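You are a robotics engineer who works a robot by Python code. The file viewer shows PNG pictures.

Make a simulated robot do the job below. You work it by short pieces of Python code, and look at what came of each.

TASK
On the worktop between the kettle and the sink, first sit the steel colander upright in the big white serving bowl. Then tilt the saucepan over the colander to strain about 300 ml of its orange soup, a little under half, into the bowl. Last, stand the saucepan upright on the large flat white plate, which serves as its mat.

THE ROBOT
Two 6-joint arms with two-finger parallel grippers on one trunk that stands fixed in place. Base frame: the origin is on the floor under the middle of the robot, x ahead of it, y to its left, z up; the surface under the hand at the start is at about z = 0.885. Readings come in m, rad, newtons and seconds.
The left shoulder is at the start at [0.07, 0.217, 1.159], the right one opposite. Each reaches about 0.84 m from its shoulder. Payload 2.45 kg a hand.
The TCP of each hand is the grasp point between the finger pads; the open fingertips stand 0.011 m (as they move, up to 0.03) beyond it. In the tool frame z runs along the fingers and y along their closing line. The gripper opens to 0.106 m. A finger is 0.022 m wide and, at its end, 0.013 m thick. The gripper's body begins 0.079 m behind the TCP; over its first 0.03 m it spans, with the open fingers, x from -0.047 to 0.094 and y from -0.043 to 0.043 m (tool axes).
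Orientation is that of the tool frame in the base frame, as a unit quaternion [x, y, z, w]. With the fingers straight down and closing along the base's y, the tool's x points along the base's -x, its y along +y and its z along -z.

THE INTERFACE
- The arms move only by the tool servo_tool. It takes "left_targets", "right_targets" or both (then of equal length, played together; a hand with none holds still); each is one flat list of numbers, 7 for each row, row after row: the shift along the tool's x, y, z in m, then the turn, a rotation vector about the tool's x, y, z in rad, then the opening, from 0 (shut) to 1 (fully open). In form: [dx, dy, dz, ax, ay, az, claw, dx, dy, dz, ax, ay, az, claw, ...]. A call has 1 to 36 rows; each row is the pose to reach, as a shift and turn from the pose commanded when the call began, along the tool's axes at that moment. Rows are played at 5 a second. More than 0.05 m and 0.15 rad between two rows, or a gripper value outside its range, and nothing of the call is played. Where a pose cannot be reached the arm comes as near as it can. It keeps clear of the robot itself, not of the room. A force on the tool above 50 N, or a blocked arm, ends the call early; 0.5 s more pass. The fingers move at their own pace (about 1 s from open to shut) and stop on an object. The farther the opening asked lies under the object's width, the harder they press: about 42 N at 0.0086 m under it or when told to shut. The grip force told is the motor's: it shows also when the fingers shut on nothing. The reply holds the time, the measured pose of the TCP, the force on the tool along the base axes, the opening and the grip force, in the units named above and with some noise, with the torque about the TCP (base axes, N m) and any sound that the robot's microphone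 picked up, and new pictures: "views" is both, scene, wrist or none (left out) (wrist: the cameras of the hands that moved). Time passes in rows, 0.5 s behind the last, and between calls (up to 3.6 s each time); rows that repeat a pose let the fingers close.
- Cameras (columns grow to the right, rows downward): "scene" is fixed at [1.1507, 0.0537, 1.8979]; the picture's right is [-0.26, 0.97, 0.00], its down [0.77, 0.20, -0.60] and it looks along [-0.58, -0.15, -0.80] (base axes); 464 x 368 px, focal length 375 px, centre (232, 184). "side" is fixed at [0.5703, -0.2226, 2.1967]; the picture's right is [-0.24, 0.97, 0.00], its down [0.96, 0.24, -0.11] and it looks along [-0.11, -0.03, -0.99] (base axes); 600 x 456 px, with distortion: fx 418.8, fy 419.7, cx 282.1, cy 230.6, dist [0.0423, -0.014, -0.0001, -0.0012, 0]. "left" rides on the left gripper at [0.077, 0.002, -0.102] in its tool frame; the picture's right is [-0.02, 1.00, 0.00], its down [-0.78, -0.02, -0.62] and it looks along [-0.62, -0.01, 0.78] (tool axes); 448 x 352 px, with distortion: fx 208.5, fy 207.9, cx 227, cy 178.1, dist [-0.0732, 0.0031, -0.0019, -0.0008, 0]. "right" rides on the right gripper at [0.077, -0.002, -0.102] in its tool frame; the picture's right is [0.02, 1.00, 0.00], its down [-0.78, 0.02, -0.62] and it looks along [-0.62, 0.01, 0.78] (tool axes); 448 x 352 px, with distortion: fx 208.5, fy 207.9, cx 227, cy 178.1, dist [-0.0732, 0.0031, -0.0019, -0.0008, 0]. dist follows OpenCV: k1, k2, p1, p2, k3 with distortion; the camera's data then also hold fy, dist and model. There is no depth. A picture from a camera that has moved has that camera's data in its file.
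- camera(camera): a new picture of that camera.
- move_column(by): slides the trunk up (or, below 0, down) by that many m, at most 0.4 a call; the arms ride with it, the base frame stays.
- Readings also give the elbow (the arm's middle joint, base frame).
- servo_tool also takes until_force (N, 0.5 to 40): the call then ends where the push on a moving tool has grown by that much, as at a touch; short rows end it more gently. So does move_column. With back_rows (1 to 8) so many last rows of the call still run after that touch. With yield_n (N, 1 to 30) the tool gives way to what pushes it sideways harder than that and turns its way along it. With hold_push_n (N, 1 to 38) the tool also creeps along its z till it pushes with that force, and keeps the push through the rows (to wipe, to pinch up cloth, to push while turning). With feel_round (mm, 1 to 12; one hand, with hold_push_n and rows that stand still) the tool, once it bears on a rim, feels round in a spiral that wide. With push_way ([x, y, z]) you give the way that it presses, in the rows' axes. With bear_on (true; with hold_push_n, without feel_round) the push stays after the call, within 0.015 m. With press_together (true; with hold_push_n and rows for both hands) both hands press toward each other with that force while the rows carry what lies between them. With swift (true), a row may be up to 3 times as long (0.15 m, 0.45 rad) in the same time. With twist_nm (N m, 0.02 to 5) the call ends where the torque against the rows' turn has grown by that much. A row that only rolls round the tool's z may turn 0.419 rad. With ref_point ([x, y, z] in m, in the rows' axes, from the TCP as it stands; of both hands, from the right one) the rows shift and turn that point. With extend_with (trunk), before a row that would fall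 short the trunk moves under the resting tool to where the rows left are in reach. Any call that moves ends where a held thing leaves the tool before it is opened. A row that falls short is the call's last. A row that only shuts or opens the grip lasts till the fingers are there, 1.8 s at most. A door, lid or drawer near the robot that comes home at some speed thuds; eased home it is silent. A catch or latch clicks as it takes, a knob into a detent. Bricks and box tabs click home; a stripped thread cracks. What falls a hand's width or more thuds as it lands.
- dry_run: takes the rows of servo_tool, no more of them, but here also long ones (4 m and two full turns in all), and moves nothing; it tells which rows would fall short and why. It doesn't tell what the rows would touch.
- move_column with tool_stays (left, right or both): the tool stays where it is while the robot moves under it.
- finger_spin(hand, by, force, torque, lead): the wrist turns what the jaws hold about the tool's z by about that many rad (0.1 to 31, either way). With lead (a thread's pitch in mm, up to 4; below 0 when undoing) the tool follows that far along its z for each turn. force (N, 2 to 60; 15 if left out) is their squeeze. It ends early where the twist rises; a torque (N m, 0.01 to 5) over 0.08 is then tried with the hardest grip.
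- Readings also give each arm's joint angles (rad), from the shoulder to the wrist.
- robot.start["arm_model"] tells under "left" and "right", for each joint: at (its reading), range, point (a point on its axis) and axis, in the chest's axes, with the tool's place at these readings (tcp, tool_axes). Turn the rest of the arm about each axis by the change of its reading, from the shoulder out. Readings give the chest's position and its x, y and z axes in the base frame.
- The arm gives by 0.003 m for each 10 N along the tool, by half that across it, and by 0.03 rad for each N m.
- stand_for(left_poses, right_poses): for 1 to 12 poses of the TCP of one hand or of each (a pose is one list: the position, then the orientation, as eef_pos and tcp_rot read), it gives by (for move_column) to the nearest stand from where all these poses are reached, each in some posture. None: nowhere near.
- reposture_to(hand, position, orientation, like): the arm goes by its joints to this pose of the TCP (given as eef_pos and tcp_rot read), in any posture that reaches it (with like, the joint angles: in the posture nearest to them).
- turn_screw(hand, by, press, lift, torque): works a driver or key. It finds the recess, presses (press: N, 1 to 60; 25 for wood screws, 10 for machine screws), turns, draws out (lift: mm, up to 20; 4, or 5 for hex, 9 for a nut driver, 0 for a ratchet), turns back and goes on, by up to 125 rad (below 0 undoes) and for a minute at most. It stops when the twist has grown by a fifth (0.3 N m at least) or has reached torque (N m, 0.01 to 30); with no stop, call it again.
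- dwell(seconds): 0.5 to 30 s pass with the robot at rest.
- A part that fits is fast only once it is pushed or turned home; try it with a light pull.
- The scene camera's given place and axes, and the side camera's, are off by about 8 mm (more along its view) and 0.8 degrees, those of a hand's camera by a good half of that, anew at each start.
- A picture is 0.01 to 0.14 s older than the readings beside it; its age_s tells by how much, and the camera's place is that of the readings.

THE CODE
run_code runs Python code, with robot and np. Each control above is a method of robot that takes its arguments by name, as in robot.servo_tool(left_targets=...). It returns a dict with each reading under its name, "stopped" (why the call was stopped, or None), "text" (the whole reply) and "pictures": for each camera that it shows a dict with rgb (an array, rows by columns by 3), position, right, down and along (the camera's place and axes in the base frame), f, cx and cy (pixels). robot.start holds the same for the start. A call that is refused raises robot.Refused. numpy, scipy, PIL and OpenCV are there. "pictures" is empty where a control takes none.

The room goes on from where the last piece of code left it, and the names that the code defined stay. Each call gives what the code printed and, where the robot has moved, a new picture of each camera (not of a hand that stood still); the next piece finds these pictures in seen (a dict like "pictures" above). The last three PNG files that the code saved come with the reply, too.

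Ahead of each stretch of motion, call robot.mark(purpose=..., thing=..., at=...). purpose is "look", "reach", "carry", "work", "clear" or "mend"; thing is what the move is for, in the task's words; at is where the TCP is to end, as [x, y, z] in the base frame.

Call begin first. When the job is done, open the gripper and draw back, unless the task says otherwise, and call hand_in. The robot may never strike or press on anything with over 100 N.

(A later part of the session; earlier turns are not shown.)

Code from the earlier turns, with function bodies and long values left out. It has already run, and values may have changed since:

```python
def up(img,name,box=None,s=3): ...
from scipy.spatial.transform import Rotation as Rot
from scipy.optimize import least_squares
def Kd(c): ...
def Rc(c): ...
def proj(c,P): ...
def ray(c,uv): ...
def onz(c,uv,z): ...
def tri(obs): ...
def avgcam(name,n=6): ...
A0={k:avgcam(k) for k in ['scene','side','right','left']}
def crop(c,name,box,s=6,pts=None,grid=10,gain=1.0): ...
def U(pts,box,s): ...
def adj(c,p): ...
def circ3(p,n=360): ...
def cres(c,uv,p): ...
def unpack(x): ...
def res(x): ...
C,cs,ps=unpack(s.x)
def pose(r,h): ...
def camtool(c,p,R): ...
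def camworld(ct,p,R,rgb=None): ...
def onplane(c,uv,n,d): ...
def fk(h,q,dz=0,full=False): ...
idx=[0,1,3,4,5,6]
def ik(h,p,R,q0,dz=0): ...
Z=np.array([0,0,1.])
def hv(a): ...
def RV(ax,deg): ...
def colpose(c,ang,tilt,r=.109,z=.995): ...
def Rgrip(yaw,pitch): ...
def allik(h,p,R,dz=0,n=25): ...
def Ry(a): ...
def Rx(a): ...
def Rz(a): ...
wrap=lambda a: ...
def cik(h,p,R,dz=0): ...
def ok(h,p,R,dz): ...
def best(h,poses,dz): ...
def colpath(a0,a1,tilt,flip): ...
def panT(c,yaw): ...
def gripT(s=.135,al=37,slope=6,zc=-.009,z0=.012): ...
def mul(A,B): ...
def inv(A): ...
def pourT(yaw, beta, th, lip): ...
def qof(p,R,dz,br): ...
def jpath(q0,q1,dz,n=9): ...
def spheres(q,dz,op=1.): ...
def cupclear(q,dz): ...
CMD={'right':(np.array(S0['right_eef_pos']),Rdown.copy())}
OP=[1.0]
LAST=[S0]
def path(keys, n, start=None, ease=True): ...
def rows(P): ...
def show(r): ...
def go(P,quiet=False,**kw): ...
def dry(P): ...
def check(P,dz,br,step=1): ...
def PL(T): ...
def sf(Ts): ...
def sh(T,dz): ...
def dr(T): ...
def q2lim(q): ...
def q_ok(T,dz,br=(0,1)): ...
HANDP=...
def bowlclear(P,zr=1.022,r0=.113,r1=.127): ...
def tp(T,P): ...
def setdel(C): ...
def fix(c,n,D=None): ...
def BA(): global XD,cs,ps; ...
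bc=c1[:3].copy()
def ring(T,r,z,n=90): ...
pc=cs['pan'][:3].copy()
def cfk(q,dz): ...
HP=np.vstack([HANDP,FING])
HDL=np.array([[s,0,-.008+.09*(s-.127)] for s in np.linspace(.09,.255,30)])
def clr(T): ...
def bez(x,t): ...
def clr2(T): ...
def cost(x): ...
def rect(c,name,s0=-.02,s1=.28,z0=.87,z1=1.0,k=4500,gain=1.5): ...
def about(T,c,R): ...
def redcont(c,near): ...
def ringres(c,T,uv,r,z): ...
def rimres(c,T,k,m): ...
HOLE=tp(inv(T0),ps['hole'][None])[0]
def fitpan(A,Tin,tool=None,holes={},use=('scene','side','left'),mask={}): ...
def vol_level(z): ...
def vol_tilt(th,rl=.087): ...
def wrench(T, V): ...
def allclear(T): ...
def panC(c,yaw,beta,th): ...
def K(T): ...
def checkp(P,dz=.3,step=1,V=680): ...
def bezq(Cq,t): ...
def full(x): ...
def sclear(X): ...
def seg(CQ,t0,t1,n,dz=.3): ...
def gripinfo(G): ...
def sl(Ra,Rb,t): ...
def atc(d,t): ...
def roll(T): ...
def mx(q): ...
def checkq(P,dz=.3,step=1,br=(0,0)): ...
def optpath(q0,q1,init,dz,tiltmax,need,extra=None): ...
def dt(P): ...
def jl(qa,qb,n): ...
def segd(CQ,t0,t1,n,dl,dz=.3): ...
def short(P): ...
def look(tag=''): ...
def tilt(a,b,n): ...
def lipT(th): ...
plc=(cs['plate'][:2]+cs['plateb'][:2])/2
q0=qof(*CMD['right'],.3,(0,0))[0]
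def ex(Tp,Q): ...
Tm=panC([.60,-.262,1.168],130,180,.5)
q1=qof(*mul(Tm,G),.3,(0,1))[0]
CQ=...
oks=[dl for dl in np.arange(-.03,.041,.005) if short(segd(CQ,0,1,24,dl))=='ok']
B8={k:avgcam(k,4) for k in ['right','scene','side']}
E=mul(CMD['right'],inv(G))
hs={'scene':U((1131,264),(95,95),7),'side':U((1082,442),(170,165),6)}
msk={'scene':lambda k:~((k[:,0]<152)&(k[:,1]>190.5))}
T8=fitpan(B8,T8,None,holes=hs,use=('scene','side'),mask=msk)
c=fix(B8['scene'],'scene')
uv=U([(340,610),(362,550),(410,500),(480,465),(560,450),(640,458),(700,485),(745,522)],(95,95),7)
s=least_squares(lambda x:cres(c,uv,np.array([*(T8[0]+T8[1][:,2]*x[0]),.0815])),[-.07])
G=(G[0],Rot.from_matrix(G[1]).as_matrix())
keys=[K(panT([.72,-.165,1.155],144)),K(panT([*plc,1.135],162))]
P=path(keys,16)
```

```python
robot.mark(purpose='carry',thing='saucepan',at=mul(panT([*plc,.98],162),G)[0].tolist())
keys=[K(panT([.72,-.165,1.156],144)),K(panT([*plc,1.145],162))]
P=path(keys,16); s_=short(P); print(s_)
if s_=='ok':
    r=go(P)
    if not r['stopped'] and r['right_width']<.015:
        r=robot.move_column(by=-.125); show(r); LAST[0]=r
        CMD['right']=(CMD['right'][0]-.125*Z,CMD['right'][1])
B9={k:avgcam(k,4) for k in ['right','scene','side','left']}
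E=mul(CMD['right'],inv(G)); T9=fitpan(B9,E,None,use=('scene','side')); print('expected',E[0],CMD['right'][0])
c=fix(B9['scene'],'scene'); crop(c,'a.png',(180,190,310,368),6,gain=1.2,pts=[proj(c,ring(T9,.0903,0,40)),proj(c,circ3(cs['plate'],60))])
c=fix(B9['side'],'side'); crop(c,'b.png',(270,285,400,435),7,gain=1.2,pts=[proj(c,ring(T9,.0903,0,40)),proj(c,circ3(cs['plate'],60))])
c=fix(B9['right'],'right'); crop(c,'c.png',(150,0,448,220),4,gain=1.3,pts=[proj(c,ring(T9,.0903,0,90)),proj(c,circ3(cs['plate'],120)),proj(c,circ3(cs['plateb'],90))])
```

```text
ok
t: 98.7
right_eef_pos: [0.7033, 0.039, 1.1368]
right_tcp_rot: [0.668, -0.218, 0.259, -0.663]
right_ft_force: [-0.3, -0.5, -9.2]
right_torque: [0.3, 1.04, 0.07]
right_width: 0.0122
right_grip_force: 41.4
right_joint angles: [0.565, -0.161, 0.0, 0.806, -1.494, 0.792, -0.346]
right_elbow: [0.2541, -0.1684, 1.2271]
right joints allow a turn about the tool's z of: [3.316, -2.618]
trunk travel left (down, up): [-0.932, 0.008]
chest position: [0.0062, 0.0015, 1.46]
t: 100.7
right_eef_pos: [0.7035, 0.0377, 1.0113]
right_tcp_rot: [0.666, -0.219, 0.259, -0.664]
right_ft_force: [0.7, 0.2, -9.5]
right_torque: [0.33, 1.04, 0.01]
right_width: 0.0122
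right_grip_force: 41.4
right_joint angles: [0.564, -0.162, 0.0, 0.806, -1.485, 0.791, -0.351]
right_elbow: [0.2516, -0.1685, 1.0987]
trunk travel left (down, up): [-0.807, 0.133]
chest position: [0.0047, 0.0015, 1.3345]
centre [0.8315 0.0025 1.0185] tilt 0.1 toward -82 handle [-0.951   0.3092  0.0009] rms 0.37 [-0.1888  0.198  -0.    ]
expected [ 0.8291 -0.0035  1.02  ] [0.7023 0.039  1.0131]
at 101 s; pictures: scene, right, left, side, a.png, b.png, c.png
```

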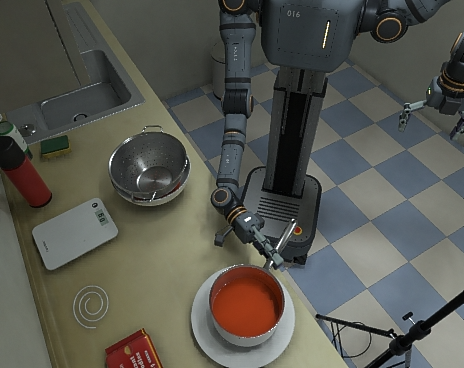

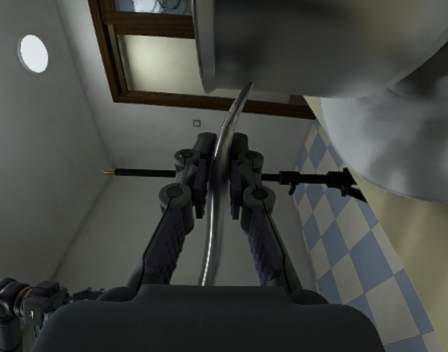

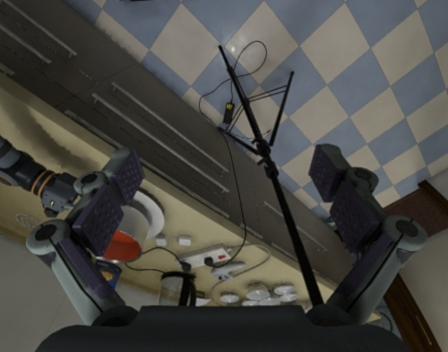

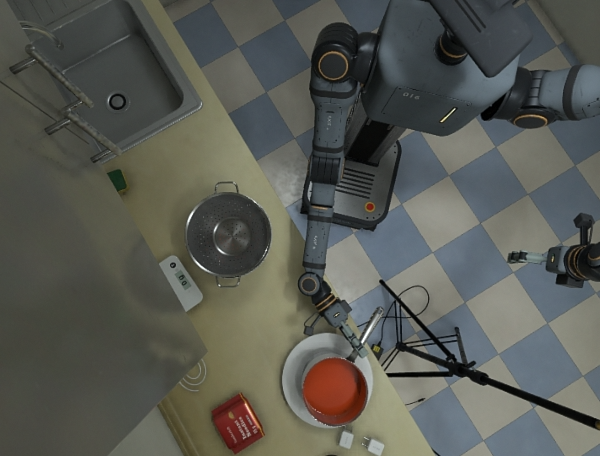

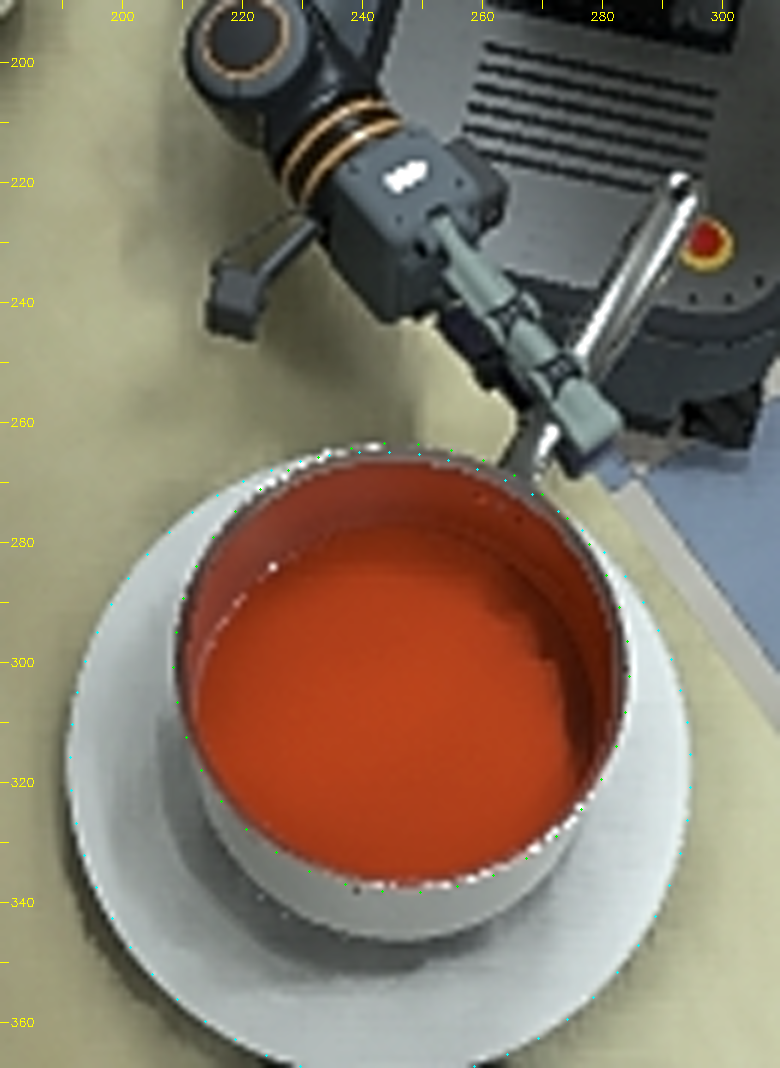

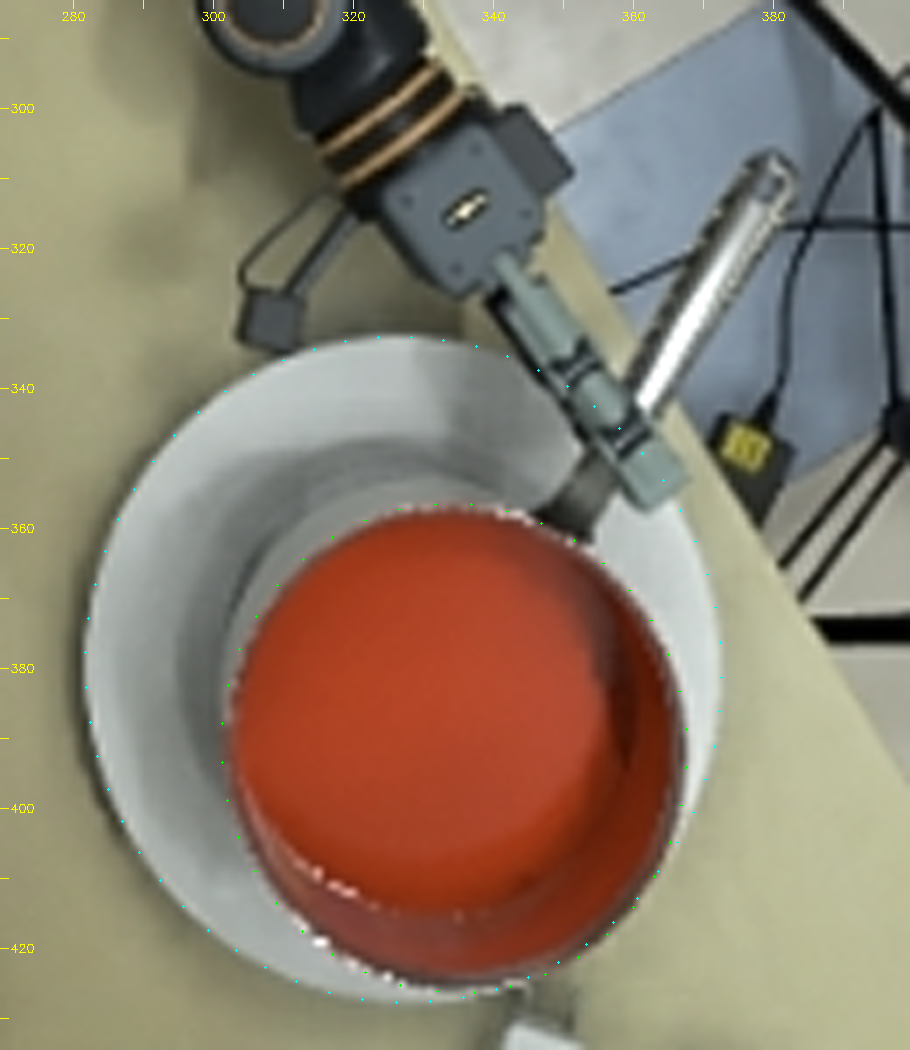

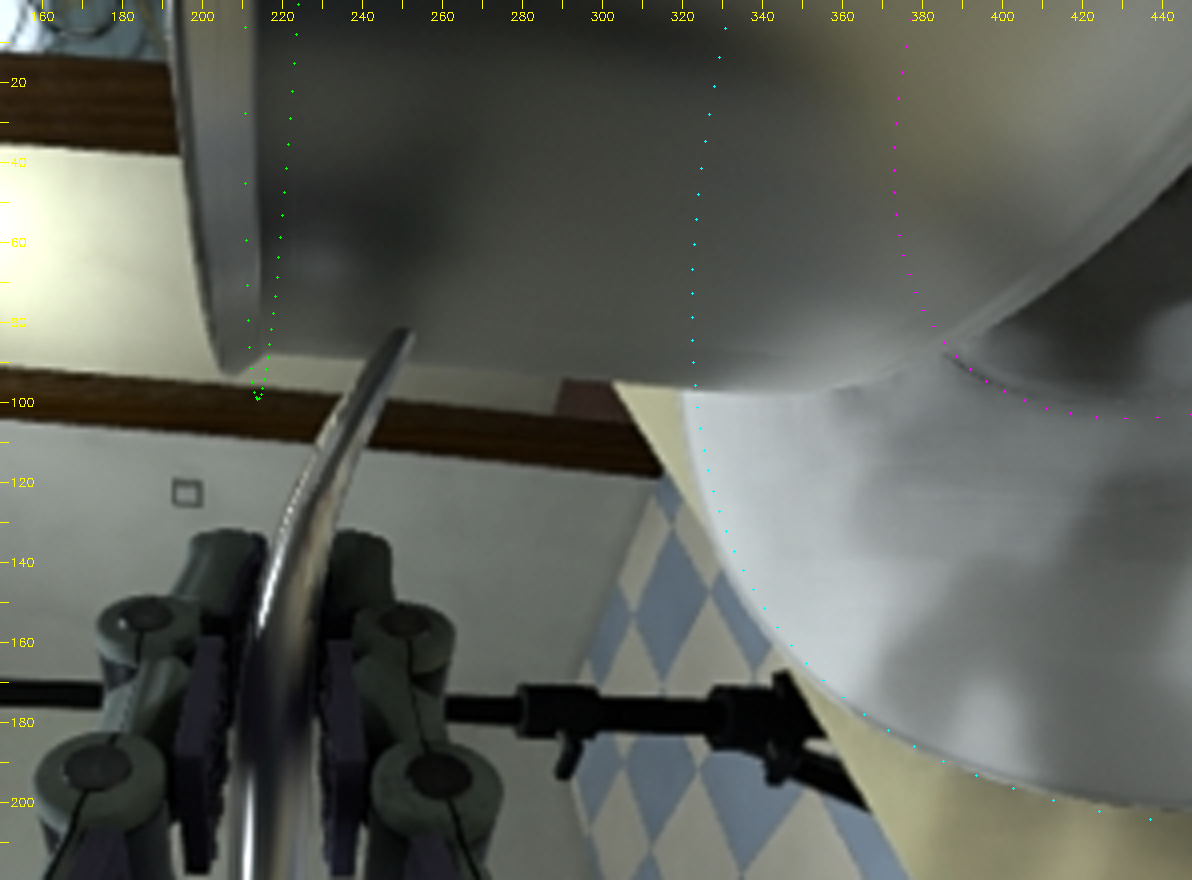

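```python
p0,R0=CMD['right']; d=np.r_[plc-T9[0][:2],-.02]; print(d)
P=path([(p0+d,R0,0.)],4); print(short(P))
r=go(P,quiet=True); print(r['right_eef_pos'],r['right_ft_force'],r['right_joint angles'])
r=robot.move_column(by=-.03,until_force=7); show(r); LAST[0]=r
```

```text
[-0.0024 -0.0059 -0.02  ]
ok
[0.6993, 0.0328, 0.9916] [-0.4, 0.3, -9.2] [0.572, -0.147, 0.0, 0.733, -1.414, 0.808, -0.436]
t: 105.0
right_eef_pos: [0.6991, 0.0329, 0.9708]
right_tcp_rot: [-0.665, 0.214, -0.265, 0.665]
right_ft_force: [-1.9, -0.1, -4.4]
right_torque: [0.38, 0.78, 0.07]
right_width: 0.0116
right_grip_force: 41.3
right_joint angles: [0.581, -0.147, 0.0, 0.721, -1.4, 0.81, -0.461]
right_elbow: [0.2538, -0.1718, 1.0766]
trunk travel left (down, up): [-0.782, 0.158]
chest position: [0.0045, 0.0011, 1.3083]
stopped: the force on the tool changed by as much as was asked; the commanded pose is now the measured one
at 105 s; pictures: scene, right, left, side
```

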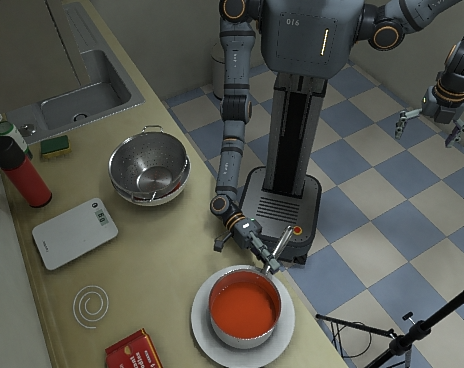

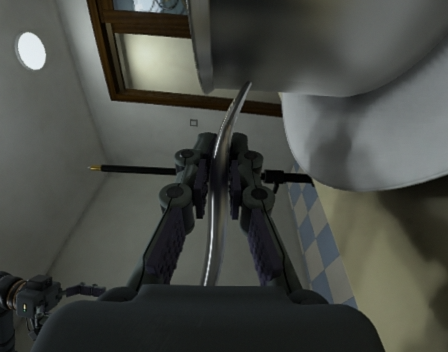

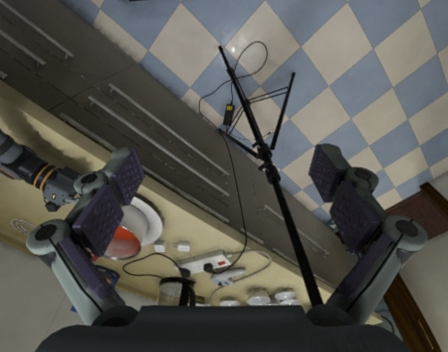

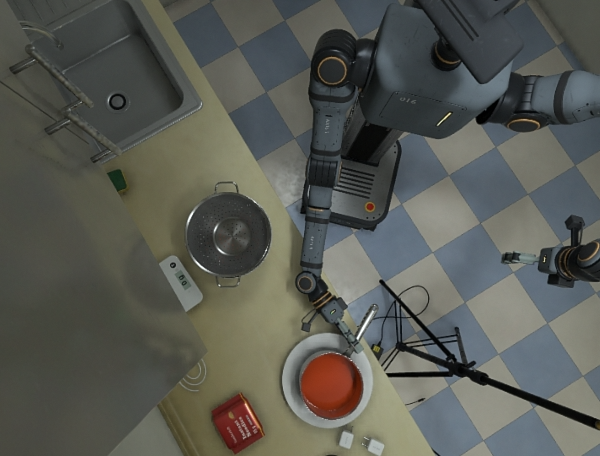

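```python
CMD['right']=pose(r,'right')
Ba={k:avgcam(k,3) for k in ['scene','side']}
Ta=fitpan(Ba,mul(CMD['right'],inv(G)),None,use=('scene','side'))
p0,R0=CMD['right']; zt=R0[:,2].copy(); zt[2]=0
end=(p0-.13*zt+[0,-.0,.03],RV(Z,-8)@R0)
P=[(p0-.001*Z,R0,.16),(p0-.001*Z,R0,.3),(p0-.001*Z-.003*zt,R0,.42)]
OP[0]=.42
P+=path([(p0-.06*zt,R0,.45),(*end,.7)],8,start=P[-1][:2]); OP[0]=0.
for p,R,o in P[2::2]:
    q,m=q_ok((p,R),.15); print(p.round(3),q[idx].round(2),round(m,2),round(sclear(tp((p,R),HANDP)),3),tp((p,R),HP)[:,2].min().round(3))
s_=short(P); print(s_)
```

```text
centre [ 0.8273 -0.0023  0.9821] tilt 2.2 toward 166 handle [-0.9512  0.3061 -0.039 ] rms 0.37 [ 0.0329 -0.0058  0.    ]
[0.697 0.031 0.97 ] [ 0.59 -0.14  0.69 -1.38  0.81 -0.48] 0.07 0.098 0.908
[0.682 0.012 0.97 ] [ 0.49 -0.12  0.86 -1.44  0.83 -0.39] 0.09 0.075 0.908
[ 0.65  -0.026  0.973] [ 0.33 -0.05  1.11 -1.48  0.86 -0.26] 0.1 0.029 0.911
[ 0.625 -0.057  0.99 ] [ 0.17 -0.01  1.38 -1.53  0.79 -0.12] 0.16 0.001 0.929
[ 0.616 -0.067  1.001] [ 0.11 -0.01  1.48 -1.57  0.74 -0.06] 0.16 -0.002 0.939
ok
at 105 s; pictures: scene, side
```

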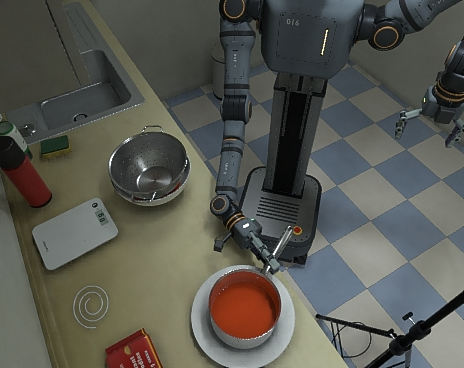

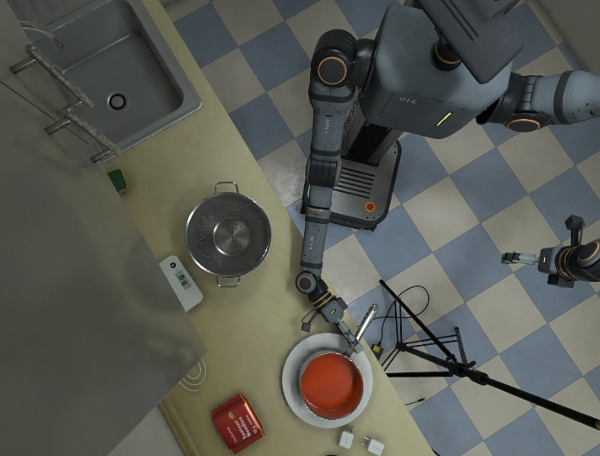

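```python
end=(p0-.115*zt+[0,0,.17],RV(Z,-4)@R0)
P=[(p0,R0,.15),(p0,R0,.25),(p0-.002*zt,R0,.34)]
OP[0]=.34
P+=path([(p0-.055*zt,R0,.35),(p0-.068*zt+.03*Z,RV(Z,-2)@R0,.45),(p0-.08*zt+.11*Z,RV(Z,-3)@R0,.8),(*end,1.)],13,start=P[-1][:2]); OP[0]=0.
HW=tp(Ta,HDL); worst=9
for p,R,o in P[2:]:
    q,m=q_ok((p,R),.15); cl=sclear(tp((p,R),HANDP)); worst=min(worst,cl); print(p.round(3),round(m,2),round(cl,3))
s_=short(P); print(s_)
if s_=='ok' and worst>.025:
    robot.mark(purpose='clear',thing='saucepan',at=end[0].tolist())
    r=go(P)
    Bz={k:avgcam(k,5) for k in ['right','scene','side']}
    Tz=fitpan(Bz,Ta,None,use=('scene','side'))
    c=fix(Bz['scene'],'scene'); up(np.hstack([A0['scene']['rgb'][60:,:320],c['rgb'][60:,:320]]),'a.png',s=2.5)
    c=fix(Bz['side'],'side'); crop(c,'b.png',(150,165,400,456),4,gain=1.2,pts=[proj(c,circ3([*bc[:2],1.018,.121],60)),proj(c,circ3(cs['plate'],60))])
    c=fix(Bz['scene'],'scene'); crop(c,'c.png',(90,110,215,225),8,gain=1.4,pts=[proj(c,circ3([*bc[:2],1.018,.121],40))])
```

```text
[0.698 0.031 0.971] 0.07 0.099
[0.695 0.028 0.971] 0.07 0.094
[0.686 0.017 0.971] 0.09 0.081
[0.674 0.003 0.971] 0.1 0.064
[ 0.664 -0.01   0.971] 0.11 0.048
[ 0.658 -0.017  0.99 ] 0.11 0.04
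[ 0.654 -0.022  1.017] 0.11 0.035
[ 0.652 -0.024  1.046] 0.11 0.033
[ 0.649 -0.028  1.074] 0.1 0.03
[ 0.644 -0.033  1.097] 0.11 0.038
[ 0.638 -0.041  1.116] 0.09 0.051
[ 0.632 -0.049  1.13 ] 0.08 0.063
[ 0.627 -0.054  1.138] 0.08 0.07
[ 0.626 -0.056  1.141] 0.08 0.073
ok
t: 111.1
right_eef_pos: [0.6269, -0.0552, 1.139]
right_tcp_rot: [0.658, -0.238, 0.286, -0.655]
right_ft_force: [0.3, 0.4, -0.6]
right_torque: [-0.01, 0.01, 0.01]
right_width: 0.1054
right_grip_force: 0.2
right_joint angles: [0.243, -0.01, 0.0, 1.761, -1.932, 0.885, 0.485]
right_elbow: [0.1704, -0.2145, 1.028]
right joints allow a turn about the tool's z of: [2.443, -3.491]
trunk travel left (down, up): [-0.781, 0.159]
chest position: [0.0034, 0.0014, 1.3077]
centre [ 0.8293 -0.0052  0.9773] tilt 0.9 toward -54 handle [-0.9519  0.306   0.0131] rms 0.29 [-0.2849 -0.0727  0.    ]
at 111 s; pictures: scene, right, side, a.png, b.png, c.png
```

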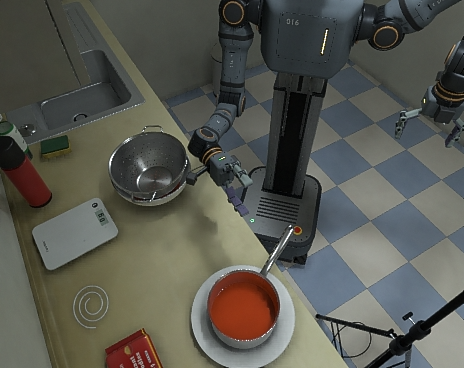

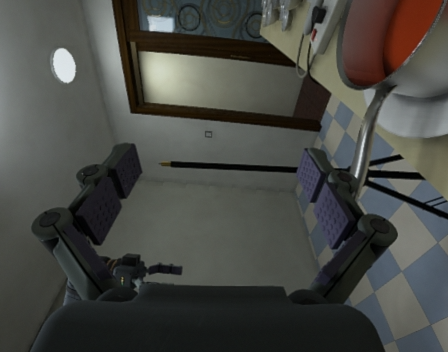

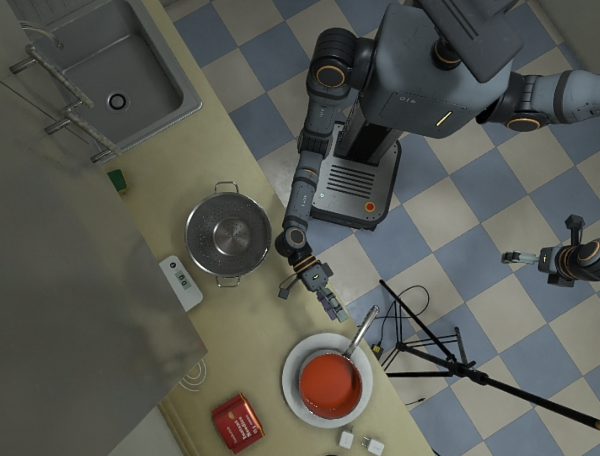

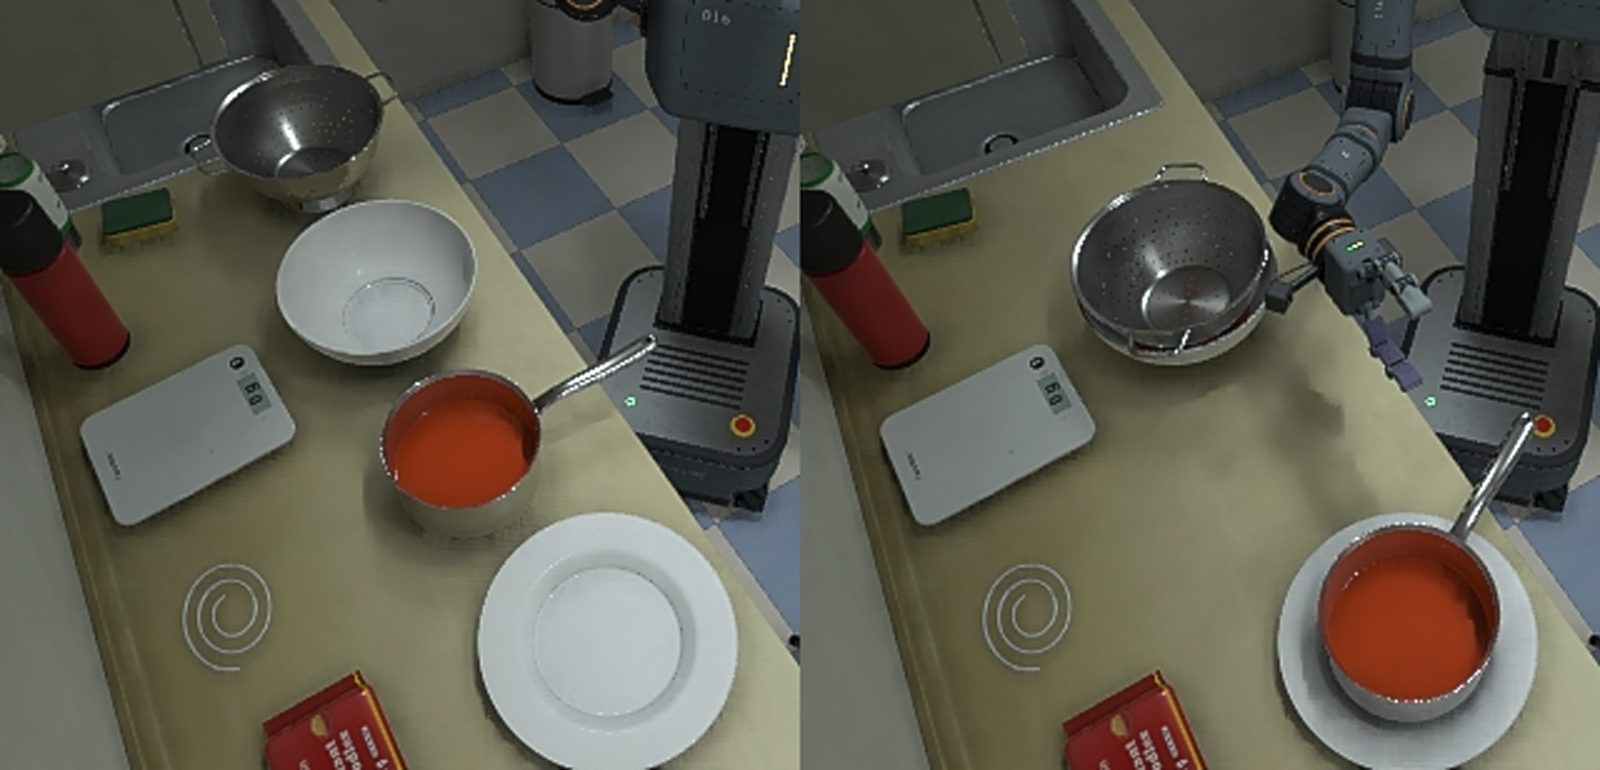

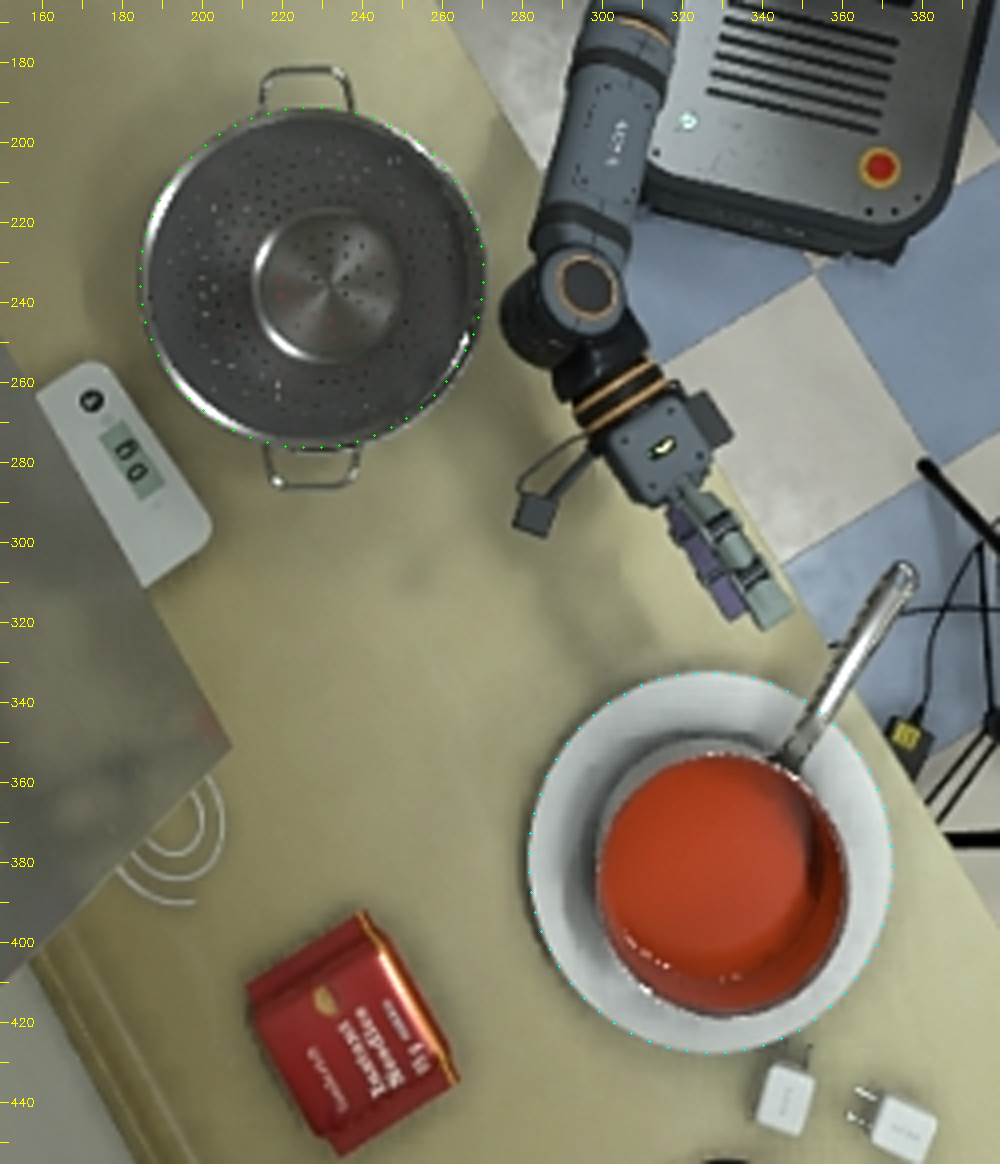

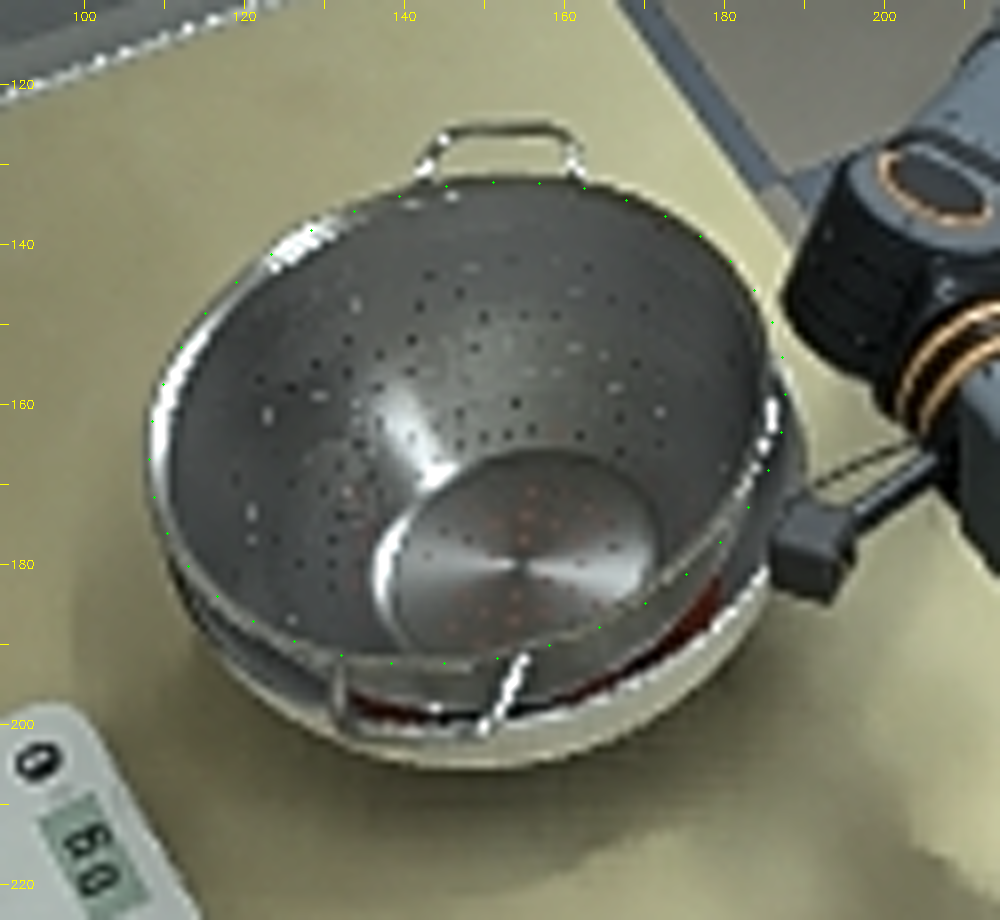

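Request:
hand_in()

```text
Handed in.
```

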